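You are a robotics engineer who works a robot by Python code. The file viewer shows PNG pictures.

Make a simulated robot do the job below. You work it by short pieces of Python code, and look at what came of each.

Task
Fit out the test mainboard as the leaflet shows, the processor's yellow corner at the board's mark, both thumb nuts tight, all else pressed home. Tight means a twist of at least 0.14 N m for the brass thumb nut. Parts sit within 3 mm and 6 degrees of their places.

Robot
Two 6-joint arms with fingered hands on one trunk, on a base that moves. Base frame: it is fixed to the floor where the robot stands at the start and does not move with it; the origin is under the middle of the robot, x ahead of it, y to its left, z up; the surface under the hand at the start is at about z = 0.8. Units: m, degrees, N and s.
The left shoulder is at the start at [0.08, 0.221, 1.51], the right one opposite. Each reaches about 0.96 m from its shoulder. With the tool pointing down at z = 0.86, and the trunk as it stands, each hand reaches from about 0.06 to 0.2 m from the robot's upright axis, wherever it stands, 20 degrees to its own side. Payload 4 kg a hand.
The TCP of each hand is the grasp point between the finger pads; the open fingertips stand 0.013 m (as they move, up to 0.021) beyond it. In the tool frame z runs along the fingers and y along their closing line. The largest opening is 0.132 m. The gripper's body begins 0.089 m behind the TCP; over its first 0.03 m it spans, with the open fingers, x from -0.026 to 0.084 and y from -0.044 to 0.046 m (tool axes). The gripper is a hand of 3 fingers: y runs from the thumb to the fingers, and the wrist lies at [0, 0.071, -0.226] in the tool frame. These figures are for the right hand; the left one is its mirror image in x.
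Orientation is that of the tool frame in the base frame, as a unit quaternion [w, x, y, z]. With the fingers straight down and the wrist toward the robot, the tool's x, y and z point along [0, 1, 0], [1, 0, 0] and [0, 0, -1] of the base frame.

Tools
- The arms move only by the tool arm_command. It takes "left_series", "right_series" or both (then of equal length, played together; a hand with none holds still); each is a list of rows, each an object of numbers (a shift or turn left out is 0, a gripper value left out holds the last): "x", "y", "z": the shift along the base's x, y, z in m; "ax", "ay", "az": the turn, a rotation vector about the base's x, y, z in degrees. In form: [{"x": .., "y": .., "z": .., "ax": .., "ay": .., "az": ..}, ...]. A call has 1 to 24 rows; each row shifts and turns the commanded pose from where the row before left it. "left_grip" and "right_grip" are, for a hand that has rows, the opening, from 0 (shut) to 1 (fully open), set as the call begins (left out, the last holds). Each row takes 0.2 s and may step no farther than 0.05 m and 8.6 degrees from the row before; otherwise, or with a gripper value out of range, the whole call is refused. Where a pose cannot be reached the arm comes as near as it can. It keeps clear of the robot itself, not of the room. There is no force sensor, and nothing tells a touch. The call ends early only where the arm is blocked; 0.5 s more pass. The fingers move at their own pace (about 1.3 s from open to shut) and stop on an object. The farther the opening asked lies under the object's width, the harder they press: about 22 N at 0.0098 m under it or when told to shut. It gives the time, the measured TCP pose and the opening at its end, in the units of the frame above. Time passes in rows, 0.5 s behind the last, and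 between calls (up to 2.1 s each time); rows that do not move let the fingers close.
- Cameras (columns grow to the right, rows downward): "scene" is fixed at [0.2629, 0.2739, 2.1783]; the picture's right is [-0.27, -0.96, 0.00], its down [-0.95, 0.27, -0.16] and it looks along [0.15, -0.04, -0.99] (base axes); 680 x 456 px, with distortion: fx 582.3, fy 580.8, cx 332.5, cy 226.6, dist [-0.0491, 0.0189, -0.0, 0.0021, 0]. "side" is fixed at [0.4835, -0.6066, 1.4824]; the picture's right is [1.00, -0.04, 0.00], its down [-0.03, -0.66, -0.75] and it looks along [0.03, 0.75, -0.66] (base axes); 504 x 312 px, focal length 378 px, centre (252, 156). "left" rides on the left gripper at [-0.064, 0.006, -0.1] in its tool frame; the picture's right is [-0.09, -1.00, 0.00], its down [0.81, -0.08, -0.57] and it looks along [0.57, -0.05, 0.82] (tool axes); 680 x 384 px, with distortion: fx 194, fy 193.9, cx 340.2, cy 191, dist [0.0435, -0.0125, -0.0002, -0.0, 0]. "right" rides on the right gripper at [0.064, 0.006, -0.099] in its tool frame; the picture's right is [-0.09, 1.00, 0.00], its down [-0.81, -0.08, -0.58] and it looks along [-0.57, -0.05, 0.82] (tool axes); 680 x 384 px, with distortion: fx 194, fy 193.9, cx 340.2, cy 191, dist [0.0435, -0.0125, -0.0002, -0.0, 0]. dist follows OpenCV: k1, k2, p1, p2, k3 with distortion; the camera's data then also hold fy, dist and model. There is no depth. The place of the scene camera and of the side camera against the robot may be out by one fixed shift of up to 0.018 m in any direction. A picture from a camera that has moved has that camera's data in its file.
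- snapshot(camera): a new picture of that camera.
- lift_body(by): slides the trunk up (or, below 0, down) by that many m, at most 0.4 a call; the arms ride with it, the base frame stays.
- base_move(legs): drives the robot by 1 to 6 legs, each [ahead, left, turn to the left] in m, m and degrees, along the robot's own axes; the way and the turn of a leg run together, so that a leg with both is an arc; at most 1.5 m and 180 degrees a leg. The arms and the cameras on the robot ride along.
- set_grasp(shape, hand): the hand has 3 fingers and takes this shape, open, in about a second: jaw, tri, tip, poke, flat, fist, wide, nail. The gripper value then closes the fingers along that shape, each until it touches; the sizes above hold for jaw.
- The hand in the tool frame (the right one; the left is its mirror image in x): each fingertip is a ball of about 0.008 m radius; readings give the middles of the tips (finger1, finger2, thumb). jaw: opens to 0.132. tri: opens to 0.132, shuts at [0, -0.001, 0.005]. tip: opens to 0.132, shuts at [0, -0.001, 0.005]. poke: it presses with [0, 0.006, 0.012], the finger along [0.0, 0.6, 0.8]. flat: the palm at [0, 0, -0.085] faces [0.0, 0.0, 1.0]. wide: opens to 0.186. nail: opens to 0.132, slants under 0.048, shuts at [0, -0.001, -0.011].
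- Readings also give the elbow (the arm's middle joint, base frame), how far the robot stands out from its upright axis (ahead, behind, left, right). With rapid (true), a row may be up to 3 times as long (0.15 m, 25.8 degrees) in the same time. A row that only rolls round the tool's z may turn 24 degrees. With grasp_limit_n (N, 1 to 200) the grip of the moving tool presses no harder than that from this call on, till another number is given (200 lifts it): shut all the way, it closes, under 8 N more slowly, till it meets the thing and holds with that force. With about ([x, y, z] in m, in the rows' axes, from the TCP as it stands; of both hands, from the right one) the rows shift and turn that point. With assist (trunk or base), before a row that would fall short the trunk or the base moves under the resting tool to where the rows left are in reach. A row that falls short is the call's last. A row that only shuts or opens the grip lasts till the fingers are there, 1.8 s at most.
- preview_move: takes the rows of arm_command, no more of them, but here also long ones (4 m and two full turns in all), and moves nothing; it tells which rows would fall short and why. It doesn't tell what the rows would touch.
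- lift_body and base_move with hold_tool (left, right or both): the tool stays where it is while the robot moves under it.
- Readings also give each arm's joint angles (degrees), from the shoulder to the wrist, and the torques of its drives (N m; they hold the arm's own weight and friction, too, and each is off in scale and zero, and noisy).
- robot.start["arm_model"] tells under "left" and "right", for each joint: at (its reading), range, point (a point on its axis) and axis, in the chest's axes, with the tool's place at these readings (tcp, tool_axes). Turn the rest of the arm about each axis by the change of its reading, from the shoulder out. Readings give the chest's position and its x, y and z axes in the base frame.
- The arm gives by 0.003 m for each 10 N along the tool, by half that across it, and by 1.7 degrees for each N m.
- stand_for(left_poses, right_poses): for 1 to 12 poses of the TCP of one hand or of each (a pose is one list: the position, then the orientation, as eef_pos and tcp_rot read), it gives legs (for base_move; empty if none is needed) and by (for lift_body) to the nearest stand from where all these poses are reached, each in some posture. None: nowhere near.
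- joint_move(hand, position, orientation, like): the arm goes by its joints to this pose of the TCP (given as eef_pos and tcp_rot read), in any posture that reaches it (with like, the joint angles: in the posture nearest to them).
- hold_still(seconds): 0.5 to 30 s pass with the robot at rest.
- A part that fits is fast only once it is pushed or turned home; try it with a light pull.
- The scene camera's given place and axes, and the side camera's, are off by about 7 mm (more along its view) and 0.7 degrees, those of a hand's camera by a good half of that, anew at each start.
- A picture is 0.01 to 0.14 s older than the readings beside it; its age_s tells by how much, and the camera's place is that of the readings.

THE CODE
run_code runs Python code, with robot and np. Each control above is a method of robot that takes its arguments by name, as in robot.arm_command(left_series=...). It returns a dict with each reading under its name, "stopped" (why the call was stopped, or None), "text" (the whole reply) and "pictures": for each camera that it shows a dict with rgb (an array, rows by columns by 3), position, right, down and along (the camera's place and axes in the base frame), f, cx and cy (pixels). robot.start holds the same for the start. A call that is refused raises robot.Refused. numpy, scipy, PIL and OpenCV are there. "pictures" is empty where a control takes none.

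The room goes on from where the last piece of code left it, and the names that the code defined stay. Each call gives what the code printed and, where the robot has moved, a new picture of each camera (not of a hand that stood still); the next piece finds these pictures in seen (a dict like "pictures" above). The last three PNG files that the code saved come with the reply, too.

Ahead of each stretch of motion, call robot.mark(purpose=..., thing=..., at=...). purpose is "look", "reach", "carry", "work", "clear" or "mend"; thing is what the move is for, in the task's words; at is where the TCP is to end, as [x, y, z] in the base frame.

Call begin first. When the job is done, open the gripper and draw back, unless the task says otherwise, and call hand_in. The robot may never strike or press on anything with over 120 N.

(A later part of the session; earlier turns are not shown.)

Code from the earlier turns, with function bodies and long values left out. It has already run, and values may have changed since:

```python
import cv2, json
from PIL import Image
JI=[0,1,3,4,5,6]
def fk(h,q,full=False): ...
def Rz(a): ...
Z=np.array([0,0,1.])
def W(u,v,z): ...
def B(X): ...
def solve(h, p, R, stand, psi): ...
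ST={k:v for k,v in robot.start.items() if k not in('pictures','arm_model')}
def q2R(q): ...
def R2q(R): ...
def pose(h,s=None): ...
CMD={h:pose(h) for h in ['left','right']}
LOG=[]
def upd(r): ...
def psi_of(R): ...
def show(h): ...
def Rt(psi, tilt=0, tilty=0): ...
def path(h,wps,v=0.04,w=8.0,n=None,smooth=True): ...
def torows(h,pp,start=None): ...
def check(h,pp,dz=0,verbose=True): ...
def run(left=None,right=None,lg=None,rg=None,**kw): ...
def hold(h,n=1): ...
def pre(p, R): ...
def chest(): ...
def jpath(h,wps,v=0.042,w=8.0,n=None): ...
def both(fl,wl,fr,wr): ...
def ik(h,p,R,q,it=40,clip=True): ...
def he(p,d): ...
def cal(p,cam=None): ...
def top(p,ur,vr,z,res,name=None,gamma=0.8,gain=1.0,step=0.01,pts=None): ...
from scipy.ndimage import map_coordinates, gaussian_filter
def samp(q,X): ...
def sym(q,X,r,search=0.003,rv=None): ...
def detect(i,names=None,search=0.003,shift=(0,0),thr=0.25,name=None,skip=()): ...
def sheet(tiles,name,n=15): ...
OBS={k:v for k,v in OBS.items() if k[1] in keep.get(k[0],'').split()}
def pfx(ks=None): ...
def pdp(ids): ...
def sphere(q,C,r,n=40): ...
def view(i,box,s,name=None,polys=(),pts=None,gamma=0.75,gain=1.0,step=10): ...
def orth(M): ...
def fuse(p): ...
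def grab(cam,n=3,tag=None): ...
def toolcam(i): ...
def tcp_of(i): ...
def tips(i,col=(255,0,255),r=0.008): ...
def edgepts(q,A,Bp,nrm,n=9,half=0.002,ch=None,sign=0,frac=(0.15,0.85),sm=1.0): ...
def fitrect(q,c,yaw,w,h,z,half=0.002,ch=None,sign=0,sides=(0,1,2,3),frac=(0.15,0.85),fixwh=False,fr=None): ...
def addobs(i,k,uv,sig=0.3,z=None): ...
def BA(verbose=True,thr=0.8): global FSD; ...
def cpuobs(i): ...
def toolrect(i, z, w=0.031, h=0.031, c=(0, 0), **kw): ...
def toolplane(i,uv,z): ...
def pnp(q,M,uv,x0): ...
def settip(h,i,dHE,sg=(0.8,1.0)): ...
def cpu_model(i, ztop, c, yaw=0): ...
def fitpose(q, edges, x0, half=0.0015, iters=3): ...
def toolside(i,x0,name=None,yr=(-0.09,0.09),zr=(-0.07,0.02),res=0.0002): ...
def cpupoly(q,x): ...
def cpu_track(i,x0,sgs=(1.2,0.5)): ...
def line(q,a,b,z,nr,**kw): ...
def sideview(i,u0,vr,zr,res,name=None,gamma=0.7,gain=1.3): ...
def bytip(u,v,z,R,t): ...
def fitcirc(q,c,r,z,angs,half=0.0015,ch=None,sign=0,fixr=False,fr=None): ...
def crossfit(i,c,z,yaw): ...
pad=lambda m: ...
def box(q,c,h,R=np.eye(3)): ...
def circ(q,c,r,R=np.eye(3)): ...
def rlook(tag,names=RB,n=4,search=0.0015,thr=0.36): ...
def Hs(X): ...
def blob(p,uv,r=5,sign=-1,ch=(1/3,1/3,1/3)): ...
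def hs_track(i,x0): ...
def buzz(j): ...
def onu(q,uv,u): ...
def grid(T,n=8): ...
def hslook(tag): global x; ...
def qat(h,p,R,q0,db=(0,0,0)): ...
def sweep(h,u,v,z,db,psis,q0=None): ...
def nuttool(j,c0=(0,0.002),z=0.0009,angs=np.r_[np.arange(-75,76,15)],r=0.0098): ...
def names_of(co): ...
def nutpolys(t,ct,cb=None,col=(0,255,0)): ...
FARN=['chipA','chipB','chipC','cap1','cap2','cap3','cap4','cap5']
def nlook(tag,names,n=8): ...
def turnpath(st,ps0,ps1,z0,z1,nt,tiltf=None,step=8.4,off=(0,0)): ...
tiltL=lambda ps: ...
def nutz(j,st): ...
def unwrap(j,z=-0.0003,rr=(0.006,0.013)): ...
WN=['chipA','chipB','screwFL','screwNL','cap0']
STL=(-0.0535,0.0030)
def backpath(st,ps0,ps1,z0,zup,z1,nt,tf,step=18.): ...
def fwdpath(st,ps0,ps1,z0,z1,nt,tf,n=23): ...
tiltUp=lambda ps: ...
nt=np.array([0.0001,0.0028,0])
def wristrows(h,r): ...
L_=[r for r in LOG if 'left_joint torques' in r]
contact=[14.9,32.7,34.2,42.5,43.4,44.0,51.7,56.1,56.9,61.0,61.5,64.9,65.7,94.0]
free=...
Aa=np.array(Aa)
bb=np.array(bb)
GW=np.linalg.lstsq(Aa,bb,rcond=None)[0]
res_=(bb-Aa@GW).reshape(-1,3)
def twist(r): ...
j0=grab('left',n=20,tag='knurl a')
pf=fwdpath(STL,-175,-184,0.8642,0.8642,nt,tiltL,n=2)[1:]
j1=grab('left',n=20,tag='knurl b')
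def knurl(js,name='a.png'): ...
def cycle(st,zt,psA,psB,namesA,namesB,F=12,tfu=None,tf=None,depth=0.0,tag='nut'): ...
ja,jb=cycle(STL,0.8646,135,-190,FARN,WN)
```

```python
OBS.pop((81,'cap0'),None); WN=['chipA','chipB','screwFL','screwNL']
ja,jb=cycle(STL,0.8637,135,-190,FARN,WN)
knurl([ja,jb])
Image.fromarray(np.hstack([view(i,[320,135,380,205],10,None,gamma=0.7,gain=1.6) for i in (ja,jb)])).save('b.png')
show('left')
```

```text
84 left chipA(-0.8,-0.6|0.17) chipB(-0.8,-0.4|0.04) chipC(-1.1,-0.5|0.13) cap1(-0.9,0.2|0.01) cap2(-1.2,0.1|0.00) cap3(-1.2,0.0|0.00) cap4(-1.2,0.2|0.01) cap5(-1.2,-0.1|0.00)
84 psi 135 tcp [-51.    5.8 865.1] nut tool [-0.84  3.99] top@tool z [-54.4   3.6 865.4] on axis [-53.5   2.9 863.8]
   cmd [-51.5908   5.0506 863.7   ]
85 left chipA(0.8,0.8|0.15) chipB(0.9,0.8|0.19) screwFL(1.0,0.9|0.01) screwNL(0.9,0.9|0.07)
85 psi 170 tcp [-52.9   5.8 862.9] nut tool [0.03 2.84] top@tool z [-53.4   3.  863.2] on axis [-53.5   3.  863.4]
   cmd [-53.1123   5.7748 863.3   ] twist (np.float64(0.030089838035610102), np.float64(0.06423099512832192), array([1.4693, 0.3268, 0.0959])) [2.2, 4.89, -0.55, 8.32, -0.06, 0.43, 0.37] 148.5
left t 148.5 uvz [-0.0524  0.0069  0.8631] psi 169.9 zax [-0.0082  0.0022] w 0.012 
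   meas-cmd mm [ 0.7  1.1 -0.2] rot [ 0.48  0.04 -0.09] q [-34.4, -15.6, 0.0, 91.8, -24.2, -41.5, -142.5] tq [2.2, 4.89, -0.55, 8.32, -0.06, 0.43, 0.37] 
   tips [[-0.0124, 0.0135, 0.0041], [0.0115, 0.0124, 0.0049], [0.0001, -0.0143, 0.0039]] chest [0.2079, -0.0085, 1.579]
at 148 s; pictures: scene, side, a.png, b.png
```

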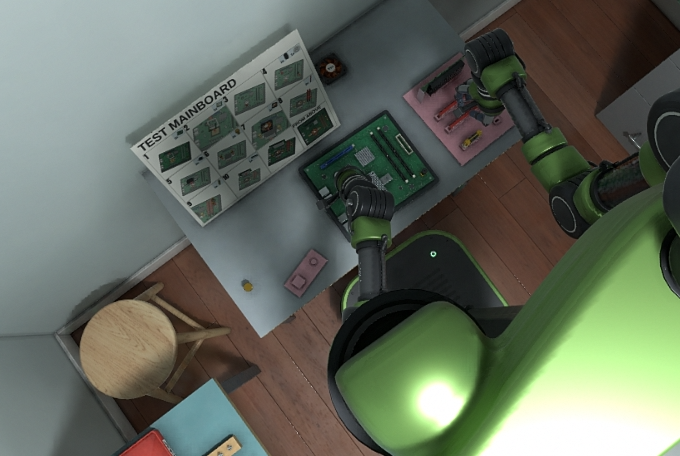

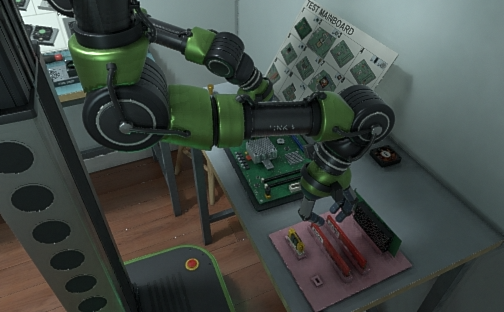

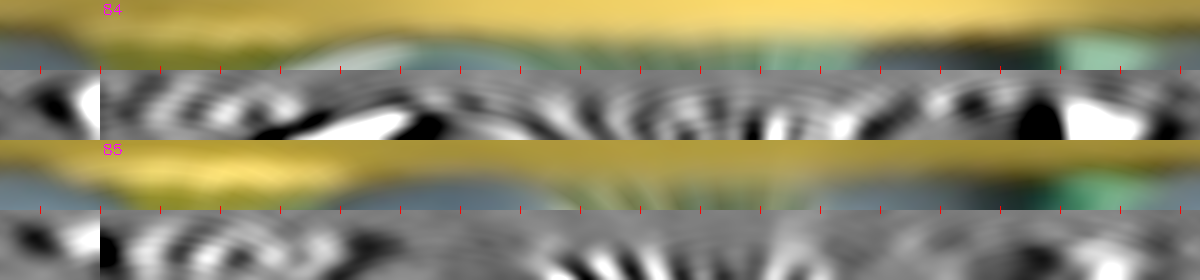

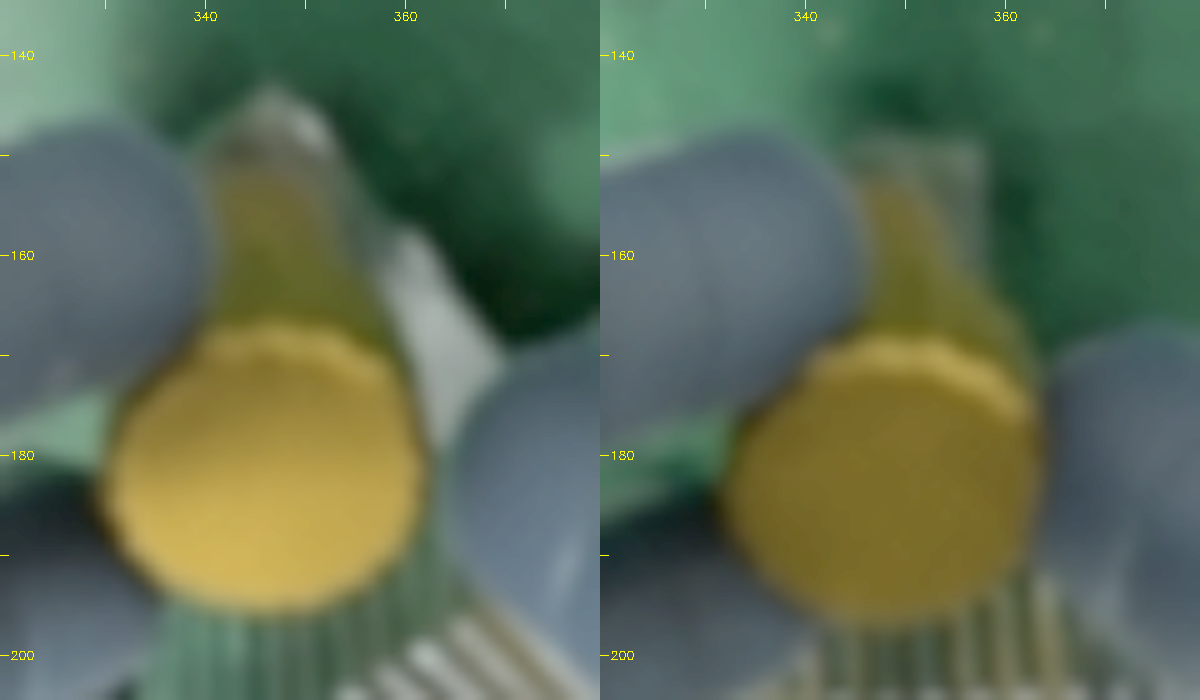

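```python
ja,jb=cycle(STL,0.8634,135,-190,FARN,WN)
knurl([ja,jb])
Image.fromarray(np.hstack([view(i,[320,135,380,205],10,None,gamma=0.7,gain=1.6) for i in (ja,jb)])).save('b.png')
show('left')
```

```text
86 left chipA(0.1,-0.2|0.15) chipB(0.0,-0.3|0.05) chipC(0.3,-0.3|0.16) cap1(0.1,-0.5|0.01) cap2(-0.0,-0.5|0.00) cap3(0.1,-0.7|0.00) cap4(0.0,-0.5|0.00) cap5(0.3,-0.6|0.00)
86 psi 135 tcp [-51.5   5.1 864.3] nut tool [-0.48  3.1 ] top@tool z [-54.    3.3 864.6] on axis [-53.5   2.9 863.6]
   cmd [-51.5908   5.0506 863.4   ]
87 left chipA(-0.6,-0.2|0.18) chipB(-0.6,0.1|0.13) screwFL(-0.4,-0.2|0.01) screwNL(-0.7,0.4|0.07)
87 psi 170 tcp [-51.2   5.6 862.1] nut tool [-1.58  2.89] top@tool z [-53.2   3.  862.5] on axis [-53.5   3.  862.9]
   cmd [-53.1123   5.7748 863.    ] twist (np.float64(0.20013580533746383), np.float64(0.06396596691998635), array([-5.5037,  1.5604,  0.4598])) [3.73, 2.52, -0.49, 7.3, -1.32, -0.72, -0.45] 158.1
left t 158.1 uvz [-0.0515  0.0058  0.8619] psi 169.9 zax [-0.0134 -0.0009] w 0.0107 
   meas-cmd mm [ 1.6  0.1 -1.1] rot [ 0.71  0.3  -0.09] q [-34.7, -15.4, 0.0, 91.5, -24.6, -41.7, -142.0] tq [3.73, 2.52, -0.49, 7.3, -1.32, -0.72, -0.45] 
   tips [[-0.012, 0.0135, 0.0045], [0.0123, 0.0102, 0.0033], [-0.0001, -0.0129, 0.0041]] chest [0.2084, -0.0102, 1.5798]
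at 158 s; pictures: scene, side, a.png, b.png
```

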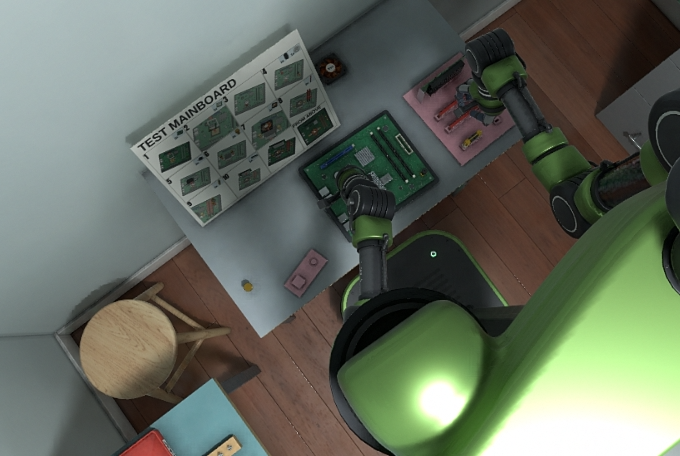

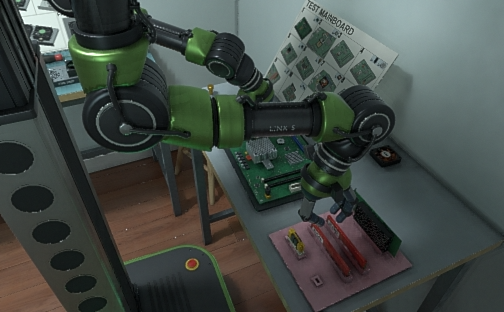

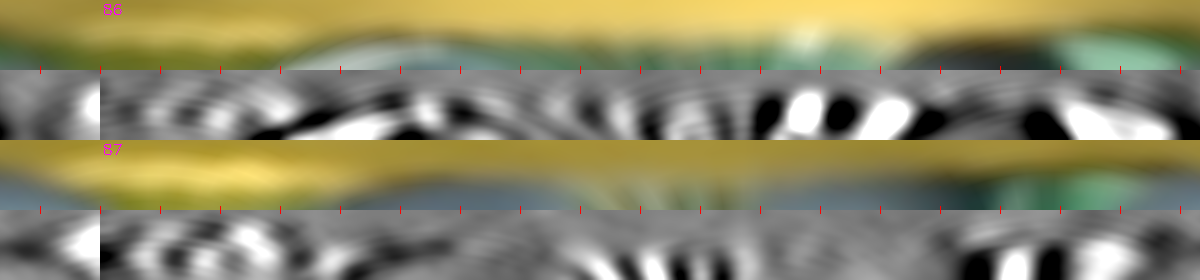

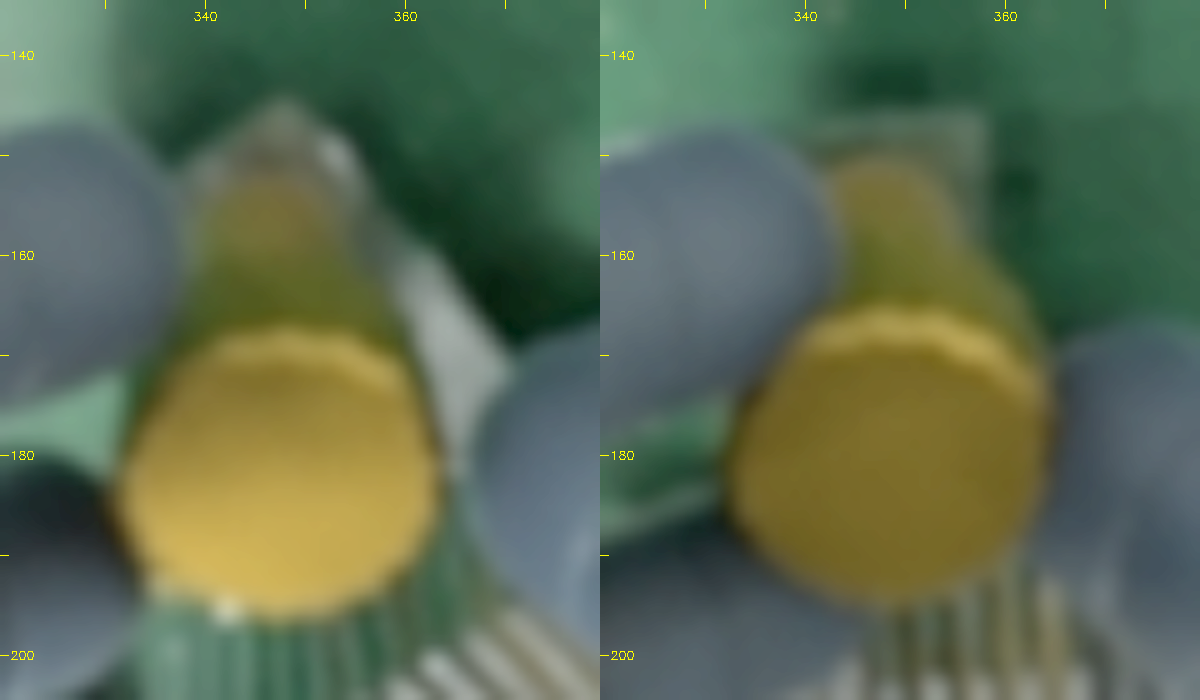

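```python
pb=backpath(STL,-190,58,0.863,0.872,0.862,nt,tiltUp,step=21.)
assert check('left',pb)
run(left=pb,lg=0.145,rapid=True)
EN=['chipA','chipB','screwFL','cap0','cap1','cap2','cap3','cap4','cap5']
ja=grab('left',n=12,tag='nut final regrip'); T=detect(ja,EN,search=0.002,thr=0.3); sheet(T,'a.png')
view(ja,[315,135,385,205],10,'b.png',gamma=0.7,gain=1.4); show('left')
```

```text
left n 15 ok min [ -41.  -16.   77.  -41. -115. -144.] max [-17.   1.  93.  39. -42.  71.] end [-17.  -5.  82.  39. -89.  70.] e 0.0000
88 left chipA(-0.3,-0.8|0.18) chipB(-0.1,-0.4|0.08) cap0(-1.5,-0.9|0.04) cap1(-0.9,-1.1|0.04) cap2(-0.5,0.0|0.01) cap3(-0.8,0.1|0.01) cap4(-0.6,0.2|0.01) cap5(-0.6,-0.1|0.01)
left t 161.8 uvz [-0.0511  0.0004  0.8629] psi 58.0 zax [0. 0.] w 0.0172 
   meas-cmd mm [-0.  -1.2  0.9] rot [-0.01  0.   -0.02] q [-17.3, -4.8, 0.0, 82.0, 38.6, -89.3, 70.6] tq [1.26, 7.01, -0.36, 5.65, 0.72, 0.11, -0.01] 
   tips [[-0.0122, 0.016, 0.0042], [0.0124, 0.0141, 0.0039], [-0.0001, -0.0136, 0.0029]] chest [0.2058, -0.0081, 1.579]
at 162 s; pictures: scene, left, side, a.png, b.png
```

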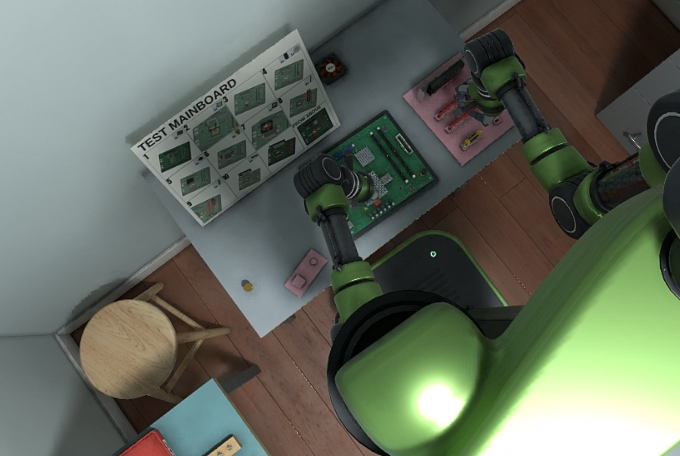

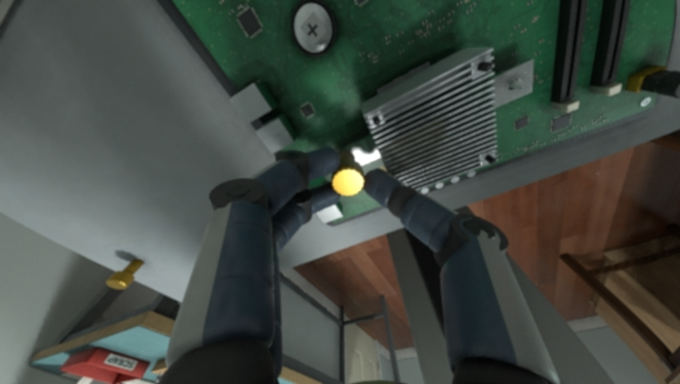

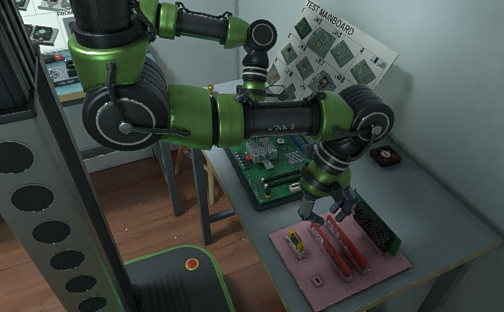

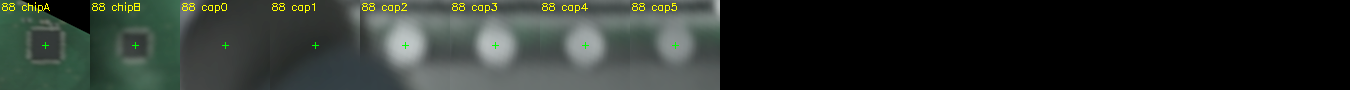

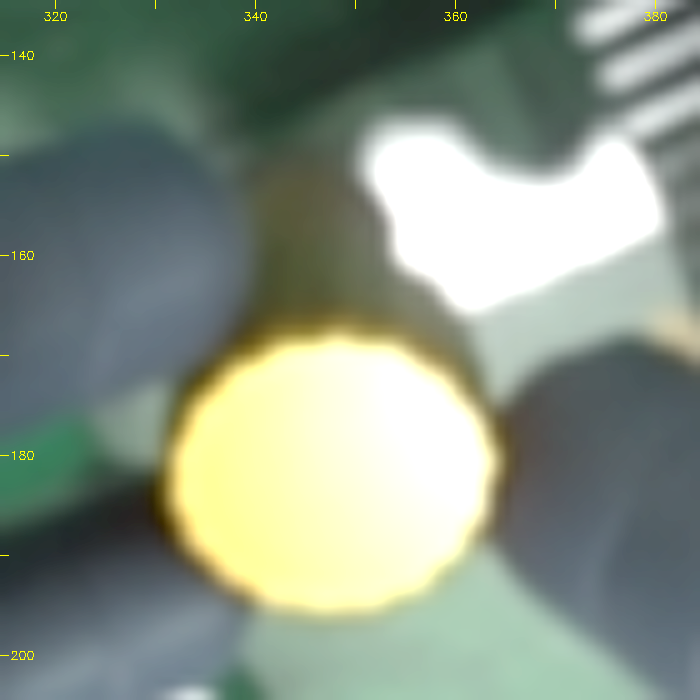

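```python
for k in ('cap0','cap1'): OBS.pop((88,k),None)
BA(False); print(B(tcp_of(88)[0])*1e3,B(CMD['left'][0])*1e3)
pf=fwdpath(STL,58,6,0.862,0.8615,nt,tiltL,n=8); pf=[pf[0]]+pf
run(left=pf,lg=0,grasp_limit_n=20); show('left'); print(twist(ST))
jb=grab('left',n=20,tag='nut tight a'); T=detect(jb,EN,search=0.002,thr=0.3); sheet(T,'a.png')
view(jb,[315,135,385,205],10,'b.png',gamma=0.7,gain=1.4)
```

```text
[-51.3955   0.9414 863.3007] [-51.0718   1.6006 861.9995]
left t 164.5 uvz [-0.0551 -0.0014  0.8612] psi 6.3 zax [0.0041 0.0109] w 0.0148 
   meas-cmd mm [-2.  -1.6 -0.3] rot [-0.3  -0.07  0.33] q [-23.0, 2.0, 0.0, 74.3, 19.6, -110.6, 30.5] tq [-0.93, 13.05, -0.81, 7.1, 1.6, 0.3, -0.57] 
   tips [[-0.0124, 0.0153, 0.005], [0.0118, 0.0077, 0.003], [0.0006, -0.0126, 0.002]] chest [0.2061, -0.0077, 1.5789]
(np.float64(0.1475240824600009), np.float64(0.05203979084556527), array([-7.2521,  0.1606,  0.0456]))
89 left chipA(0.1,0.1|0.15) chipB(-1.6,2.1|0.28) screwFL(0.2,-0.1|0.01) cap0(0.3,-0.1|0.01) cap1(0.2,-0.1|0.01) cap2(0.2,-0.1|0.01) cap3(0.1,-0.1|0.03) cap4(0.2,-0.2|0.01) cap5(0.2,-0.1|0.01)
at 165 s; pictures: scene, left, side, a.png, b.png
```

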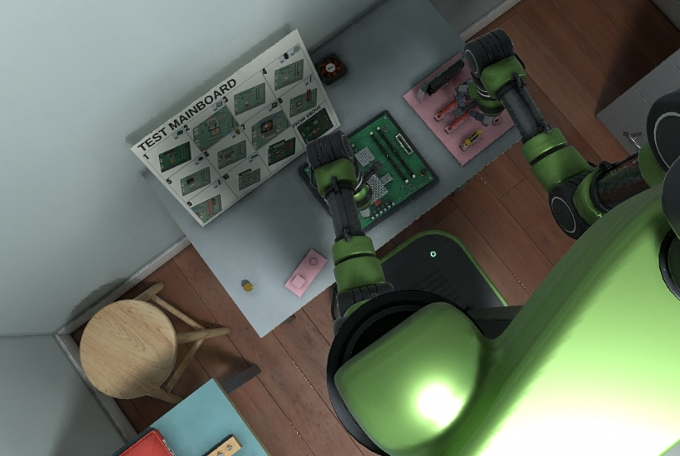

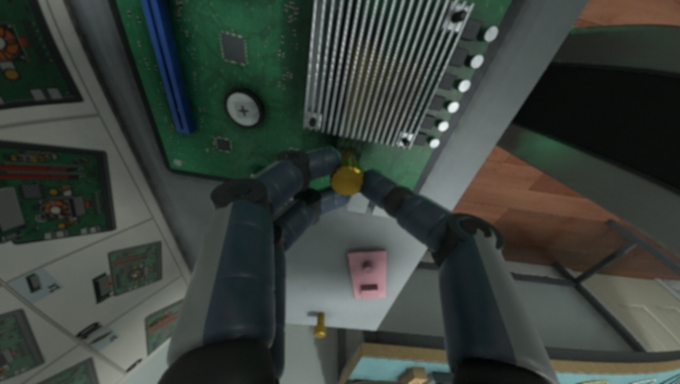

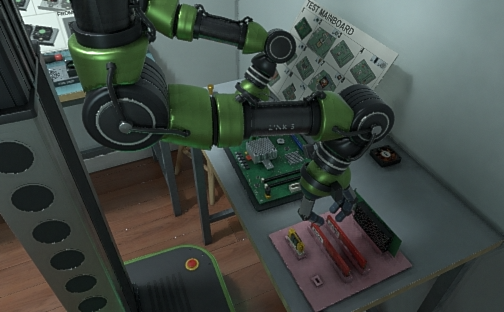

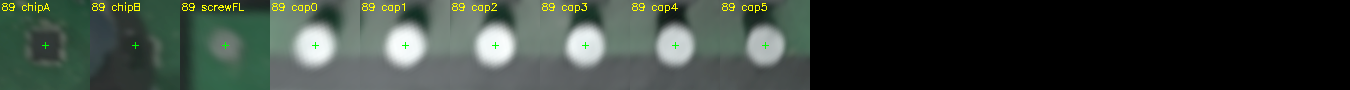

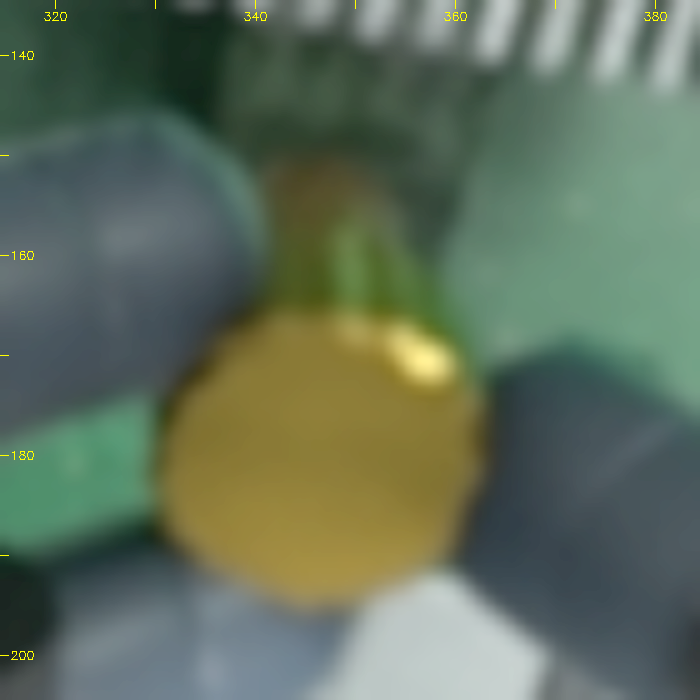

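```python
OBS.pop((89,'chipB'),None); BA(False); nutz(89,STL)
nt2=nt+np.array([0.0015,-0.0008,0])
pf=fwdpath(STL,6,-20,0.8615,0.8615,nt2,tiltL,n=5)
assert check('left',pf)
run(left=pf,lg=0,grasp_limit_n=200); show('left'); print(twist(ST))
jc=grab('left',n=20,tag='nut tight b'); T=detect(jc,['chipA','screwFL','cap0','cap1','cap2','cap3','cap4','cap5'],search=0.002,thr=0.3); BA(False); nutz(jc,STL)
Image.fromarray(np.hstack([view(i,[315,140,385,205],10,None,gamma=0.7,gain=1.4,polys=tips(i)) for i in (89,jc)])).save('b.png')
Image.fromarray(np.hstack([top(i,(-0.068,-0.039),(-0.0115,0.0175),0.8625,0.00005,gamma=0.7,gain=1.3,step=0.005) for i in (89,jc)])).save('a.png')
```

```text
89 psi 6 tcp [-55.5  -1.  860.9] nut tool [-1.42  3.82] top@tool z [-54.6   3.  861.2] on axis [-53.6   3.2 862.9]
left n 6 ok min [ -28.    3.   73.    5. -114.    8.] max [ -23.    3.   73.   20. -111.   31.] end [ -28.    3.   73.    5. -114.    8.] e 0.0000
left t 166.2 uvz [-0.057   0.0005  0.8606] psi -19.3 zax [0.0122 0.0347] w 0.0144 
   meas-cmd mm [-4.3  0.  -0.8] rot [-0.   -0.07  0.66] q [-27.4, 2.7, 0.0, 73.7, 5.4, -114.0, 8.6] tq [-2.4, 12.77, -0.84, 8.39, 2.52, 0.38, -1.08] 
   tips [[-0.0124, 0.0153, 0.005], [0.0122, 0.0065, 0.0017], [0.0006, -0.0126, 0.002]] chest [0.2075, -0.006, 1.5801]
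(np.float64(0.28835064386329406), np.float64(0.053681383463915384), array([-11.2824,   2.3691,   0.6944]))
90 left chipA!(-4.3,5.4|0.09) screwFL(1.0,-1.0|0.13) cap0(0.6,-0.1|0.01) cap1(0.5,-0.1|0.01) cap2(0.6,-0.1|0.01) cap3(0.5,-0.1|0.01)
90 psi -19 tcp [-57.3   0.3 860.8] nut tool [-1.46  3.55] top@tool z [-54.8   3.1 861.2] on axis [-53.5   2.8 863.2]
at 166 s; pictures: scene, left, side, b.png, a.png
```

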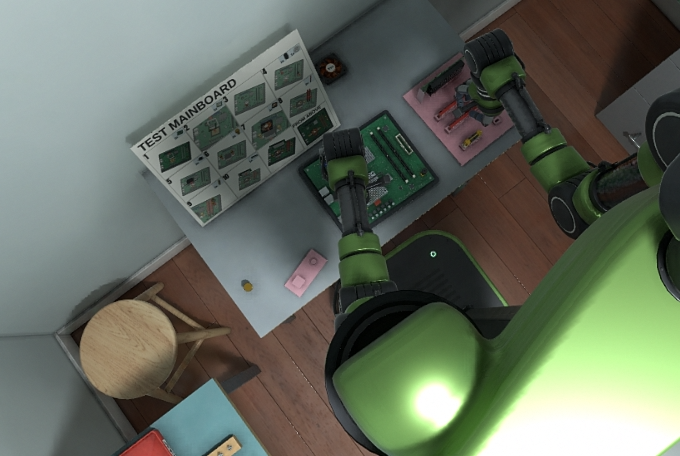

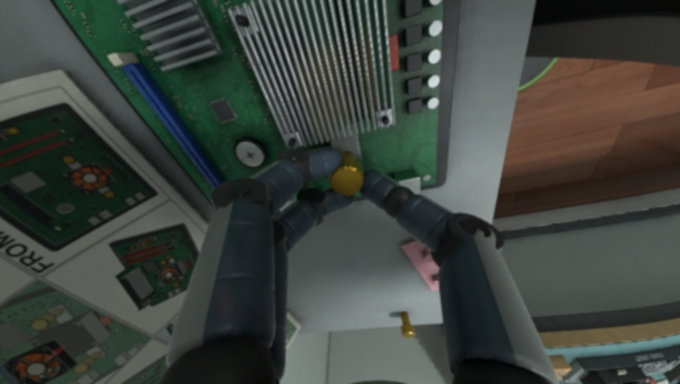

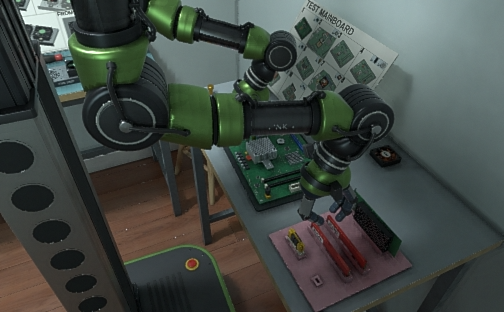

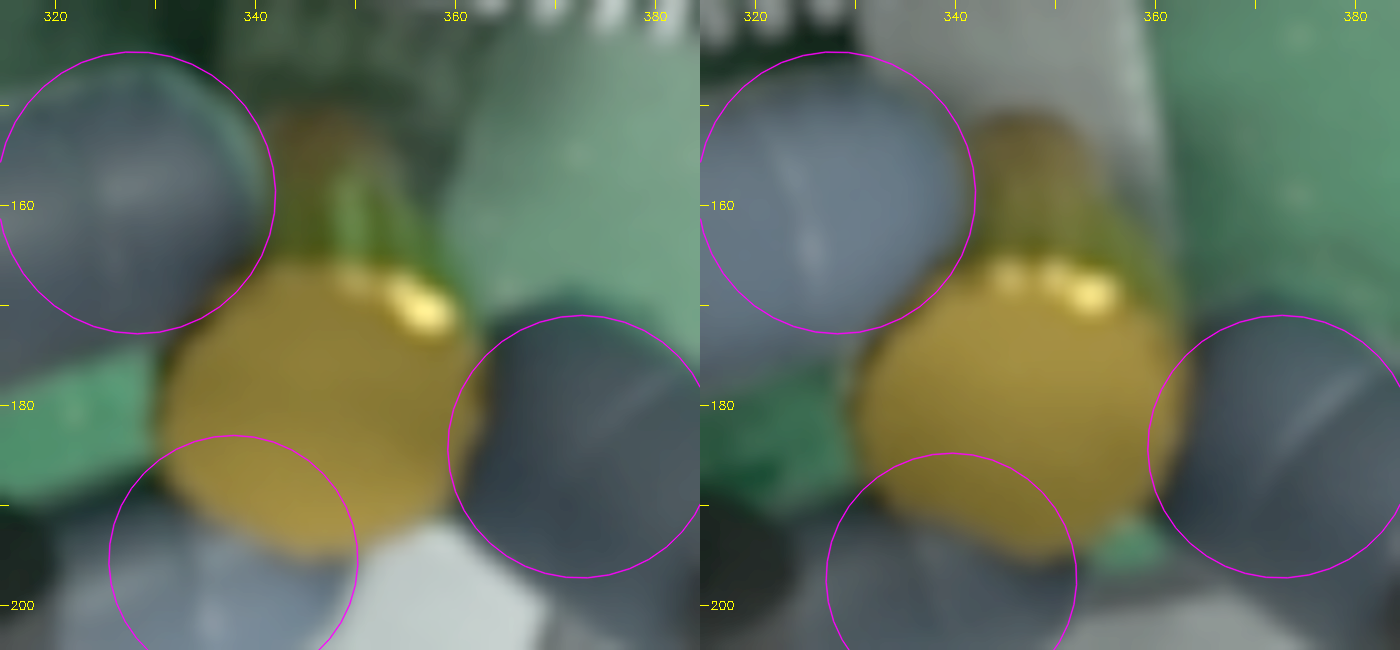

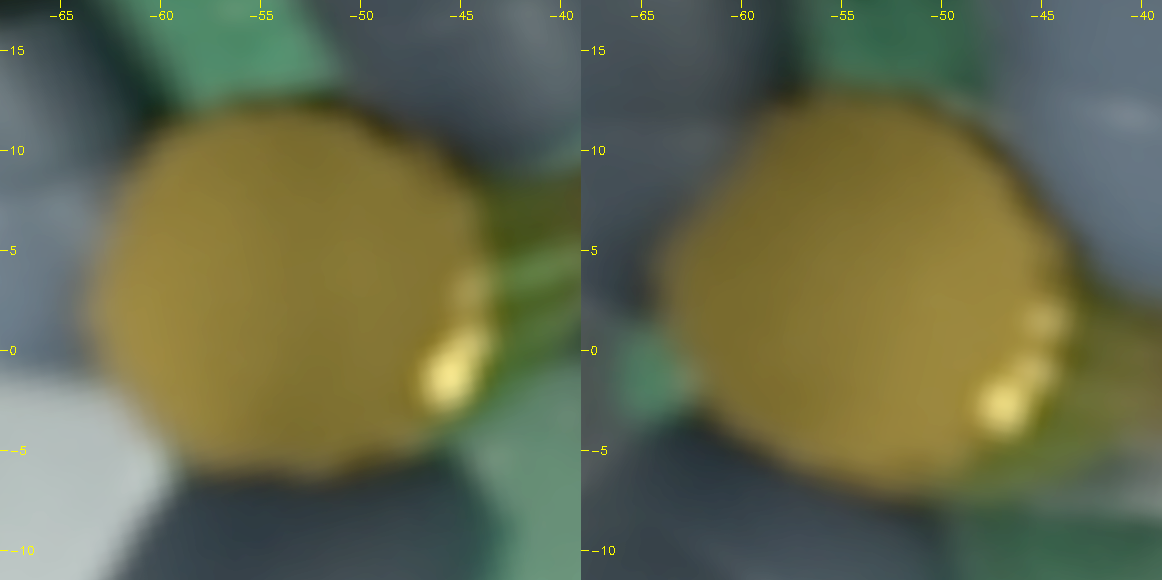

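```python
pf=fwdpath(STL,-20,-26,0.8615,0.8615,nt2,tiltL,n=2)[1:]
assert check('left',pf)
run(left=pf); show('left'); print(twist(ST))
jd=grab('left',n=20,tag='nut tight c'); T=detect(jd,['cap0','cap1','cap2','cap3','chipC'],search=0.002,thr=0.3); BA(False); nutz(jd,STL)
Image.fromarray(np.hstack([view(i,[325,150,370,200],14,None,gamma=0.8,gain=1.3) for i in (90,jd)])).save('b.png')
knurl([89,90,jd])
```

```text
left n 2 ok min [ -29.    3.   73.    2. -114.    3.] max [ -29.    3.   73.    4. -114.    6.] end [ -29.    3.   73.    2. -114.    3.] e 0.0000
left t 167.3 uvz [-0.0574  0.001   0.8607] psi -25.3 zax [0.0143 0.0384] w 0.0139 
   meas-cmd mm [-4.3  0.7 -0.7] rot [ 0.18 -0.18  0.67] q [-28.4, 2.7, 0.0, 73.8, 1.9, -114.1, 3.4] tq [-1.54, 13.98, -0.96, 7.75, 2.87, 0.27, -1.16] 
   tips [[-0.0124, 0.0153, 0.005], [0.0123, 0.0056, 0.0024], [0.0006, -0.0126, 0.002]] chest [0.2074, -0.0061, 1.5801]
(np.float64(0.23075412883146873), np.float64(0.05376130175592909), array([-12.6481,   2.6855,   0.7871]))
91 left cap0(0.1,-0.1|0.02) cap1(0.1,-0.0|0.01) cap2(0.0,-0.1|0.01) cap3(0.0,-0.1|0.00) chipC(0.3,-0.1|0.20)
91 psi -25 tcp [-57.7   0.9 860.5] nut tool [-1.66  3.47] top@tool z [-54.7   3.3 861. ] on axis [-53.6   2.8 862.9]
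at 167 s; pictures: scene, left, side, b.png, a.png
```

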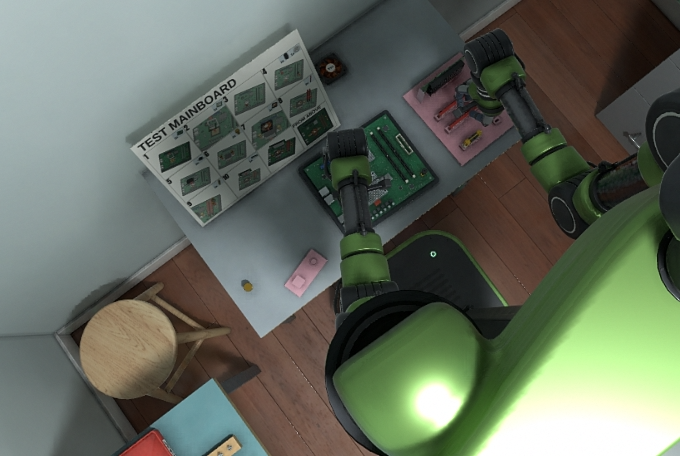

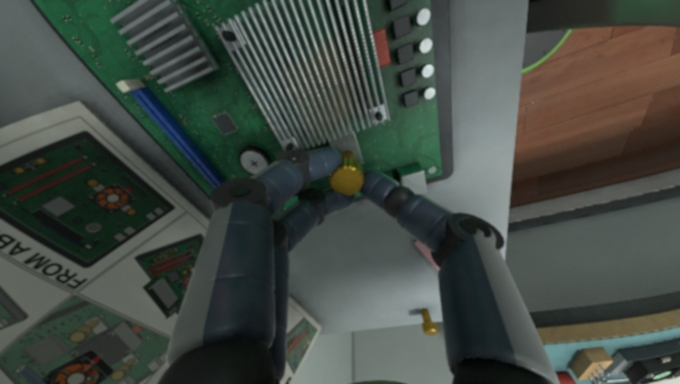

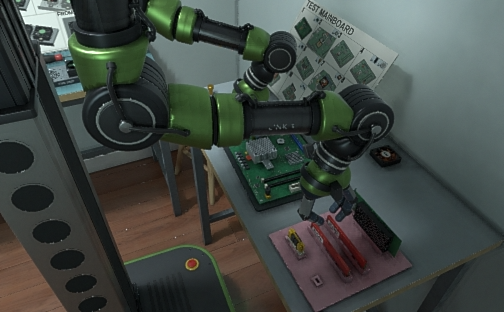

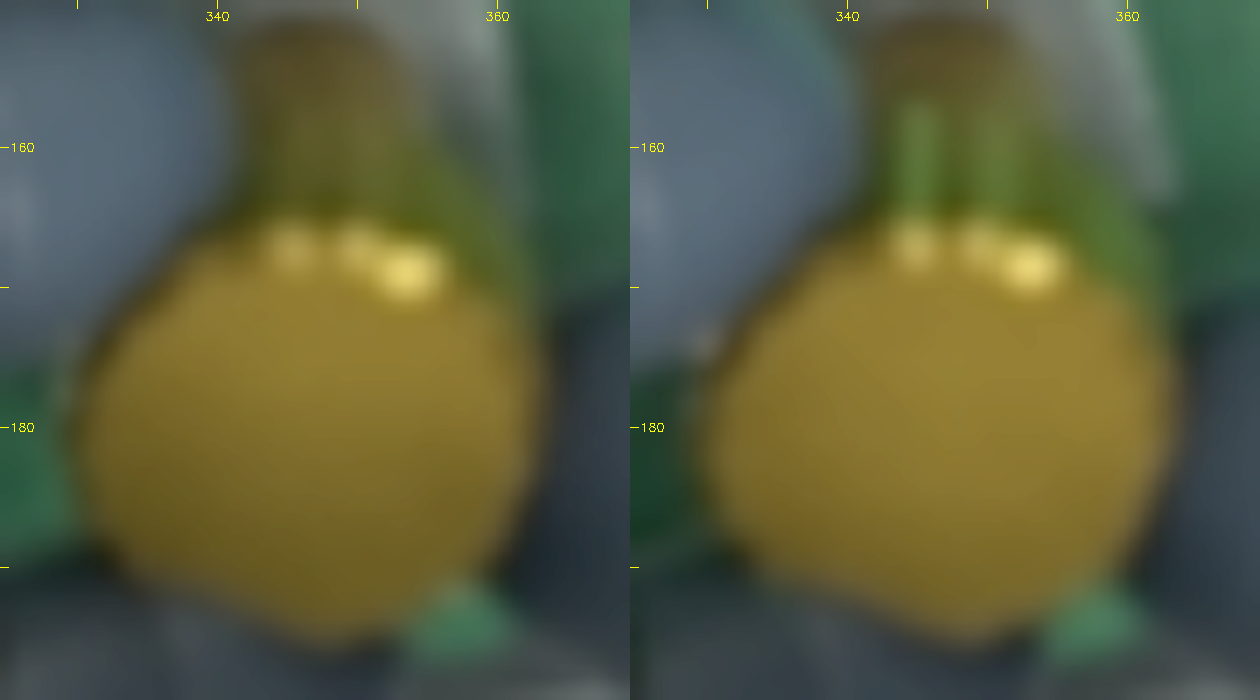

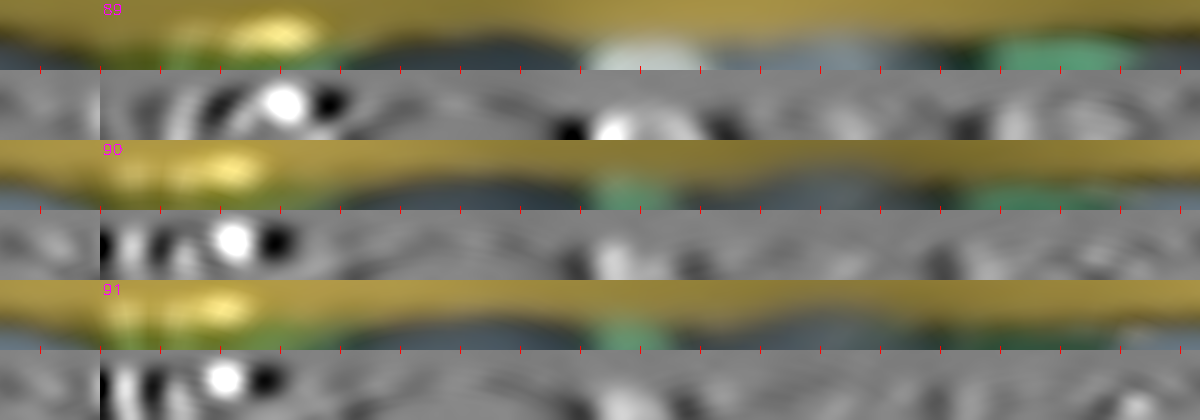

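```python
for r in LOG:
    if 'left_joint torques' in r and r['time'] in contact: t_=twist(r); print(r['time'],'Mz %.2f'%t_[0],np.round(t_[2],1),r['left_joint torques'][4:])
nt3=nt+np.array([-0.0028,0,0])
pf=fwdpath(STL,-26,-29,0.8615,0.8615,nt3,tiltL,n=2)[1:]
run(left=pf); show('left'); print(twist(ST))
je=grab('left',n=20,tag='nut tight d'); knurl([90,91,je])
```

```text
14.9 Mz 0.05 [0.3 0.4 0.1] [-0.2, -0.51, 0.24]
32.7 Mz -0.11 [-0.3 -0.  -0. ] [-0.04, -0.58, 0.33]
34.2 Mz -0.03 [0.2 0.3 0.1] [-0.17, -0.5, 0.3]
42.5 Mz 0.01 [0.  0.3 0.1] [-0.42, -0.39, 0.25]
43.4 Mz 0.08 [0.5 0.  0. ] [-0.57, -0.36, 0.24]
44.0 Mz -0.05 [0.5 0.5 0.1] [-0.47, -0.3, 0.35]
51.7 Mz -0.06 [-0.5 11.3  3.3] [1.3, 1.7, 0.27]
56.1 Mz -0.02 [0.2 0.1 0. ] [-0.54, -0.39, 0.29]
56.9 Mz 0.04 [ 0.  -0.4 -0.1] [-0.62, -0.47, 0.23]
61.0 Mz -0.04 [-0.   0.4  0.1] [-0.44, -0.38, 0.29]
61.5 Mz 0.03 [0.3 0.2 0. ] [-0.54, -0.34, 0.26]
64.9 Mz 0.04 [1.8 6.5 1.9] [0.5, 0.99, 0.39]
65.7 Mz 0.03 [ 2.8 12.9  3.8] [1.55, 2.21, 0.5]
94.0 Mz -0.10 [0.3 1.3 0.4] [-0.31, -0.2, 0.37]
left t 168.3 uvz [-0.0583  0.0022  0.8612] psi -28.5 zax [0.0201 0.0313] w 0.0139 
   meas-cmd mm [-1.   0.5 -0.2] rot [-0.14  0.1   0.49] q [-28.5, 2.7, 0.0, 73.7, 0.1, -114.3, 0.0] tq [-0.06, 11.62, -0.57, 7.48, 0.62, -0.17, -0.29] 
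   tips [[-0.0116, 0.0168, 0.0045], [0.0123, 0.0056, 0.0024], [-0.0002, -0.0116, 0.0013]] chest [0.2069, -0.0069, 1.5799]
(np.float64(0.2744991612321712), np.float64(0.053851530241099524), array([-3.1796,  1.5789,  0.4639]))
at 168 s; pictures: scene, left, side, a.png
```

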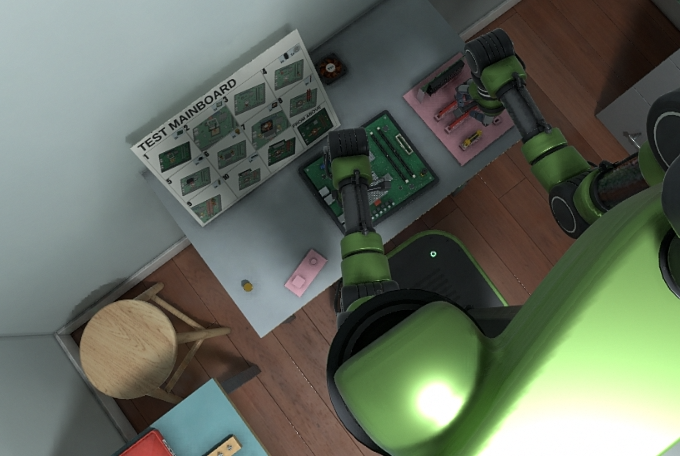

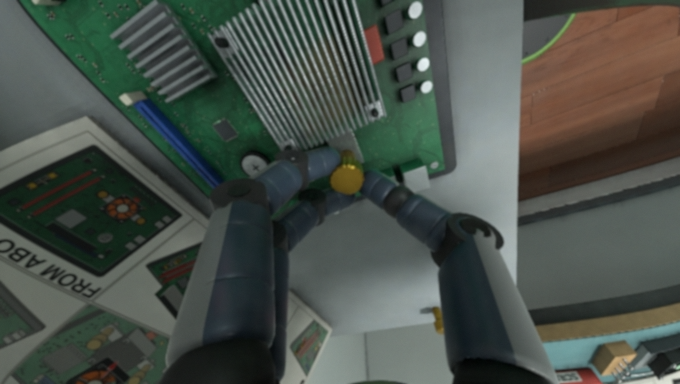

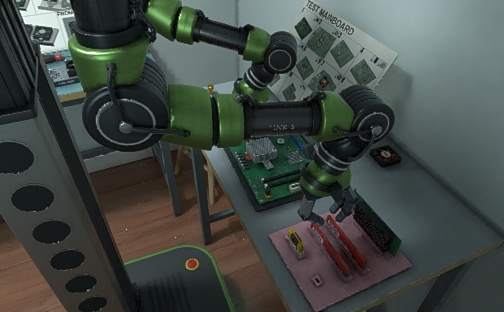

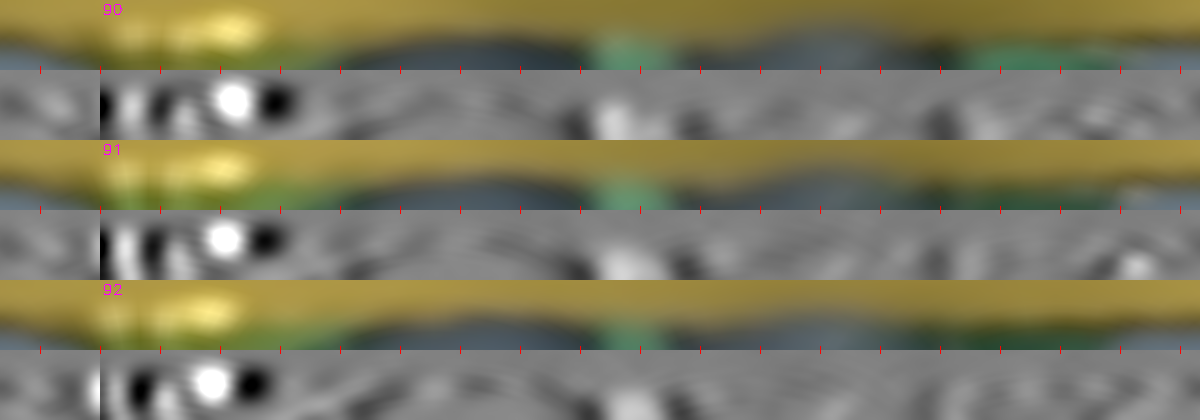

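```python
c=fitcirc(cal(69),(-0.365,-0.0225),0.0098,0.8303,np.arange(30,260,15),half=0.002,ch=[1,0,-1],sign=-1,fixr=True); print(c)
n1=(c[0]/1e3,c[1]/1e3)
p,R=CMD['left']
old=CMD['left']; 
pp=[(p+Z*0.0005,R)]; CMD['left']=pp[-1]
tgt=bytip(*n1,0.853,Rt(28,2),[0,0.002,0])
pp+=path('left',[(p+Z*0.02,Rt(-28,4))],v=0.011,smooth=False); CMD['left']=pp[-1]
pp+=path('left',[(W(-0.11,-0.002,0.882),Rt(-18,6)),(W(-0.31,-0.018,0.868),Rt(18,4)),(tgt,Rt(28,2))],v=0.04,w=8.3); CMD['left']=old
if check('left',pp):
    robot.mark(purpose='reach',thing='brass thumb nut',at=[float(x) for x in tgt])
    run(left=pp,lg=0.15)
    show('left'); j=grab('left',n=8,tag='nut1 hover')
    c=fitcirc(cal(j),n1,0.0098,0.8303,np.arange(120,330,15),half=0.002,ch=[1,0,-1],sign=-1,fixr=True); print(c)
    view(j,[315,125,385,195],10,'b.png',gamma=0.7,gain=1.4,polys=[(circ(cal(j),W(c[0]/1e3,c[1]/1e3,0.8303),0.0098),(0,255,0))])
```

```text
[-365.1329  -22.189     9.8       0.1732]
left n 12 BAD min [ -29.   -8.   74.   -2. -117.   -3.] max [  31.    3.   88.    1. -113.    2.] end [  31.   -0.   75.   -2. -113.   -3.] e 0.0000
at 168 s; pictures: none, as the robot has not moved
```

```python
p,R=CMD['left']
old=CMD['left']; 
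pp=[(p+Z*0.0005,R)]; CMD['left']=pp[-1]
tgt=bytip(*n1,0.853,Rt(28,2),[0,0.002,0])
pp+=path('left',[(p+Z*0.02,Rt(-28,6))],v=0.011,smooth=False); CMD['left']=pp[-1]
pp+=path('left',[(W(-0.11,-0.002,0.880),Rt(-18,8)),(W(-0.31,-0.018,0.866),Rt(18,5)),(tgt,Rt(28,2))],v=0.04,w=8.3); CMD['left']=old
if check('left',pp):
    robot.mark(purpose='reach',thing='brass thumb nut',at=[float(x) for x in tgt])
    run(left=pp,lg=0.15)
    show('left'); j=grab('left',n=8,tag='nut1 hover')
    c=fitcirc(cal(j),n1,0.0098,0.8303,np.arange(120,330,15),half=0.002,ch=[1,0,-1],sign=-1,fixr=True); print(c)
    view(j,[315,125,385,195],10,'b.png',gamma=0.7,gain=1.4,polys=[(circ(cal(j),W(c[0]/1e3,c[1]/1e3,0.8303),0.0098),(0,255,0))])
```

```text
left n 12 ok min [ -29.   -9.   74.   -2. -115.   -3.] max [  31.    3.   89.    1. -113.    2.] end [  31.   -0.   75.   -2. -113.   -3.] e 0.0000
left t 172.4 uvz [-0.3631 -0.024   0.8507] psi 27.8 zax [-0.015   0.0315] w 0.0203 
   meas-cmd mm [ 1.1 -0.  -2.2] rot [-0.05 -0.06 -0.21] q [30.7, 0.0, 0.0, 75.2, -1.7, -113.0, -2.9] tq [1.58, 10.05, -0.62, 6.17, -0.1, -0.47, 0.33] 
   tips [[-0.0122, 0.0169, 0.0052], [0.0122, 0.0179, 0.0051], [0.0004, -0.0183, 0.0039]] chest [0.2065, -0.0069, 1.5799]
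[-365.0613  -21.4427    9.7999    0.3573]
at 172 s; pictures: scene, left, side, b.png
```

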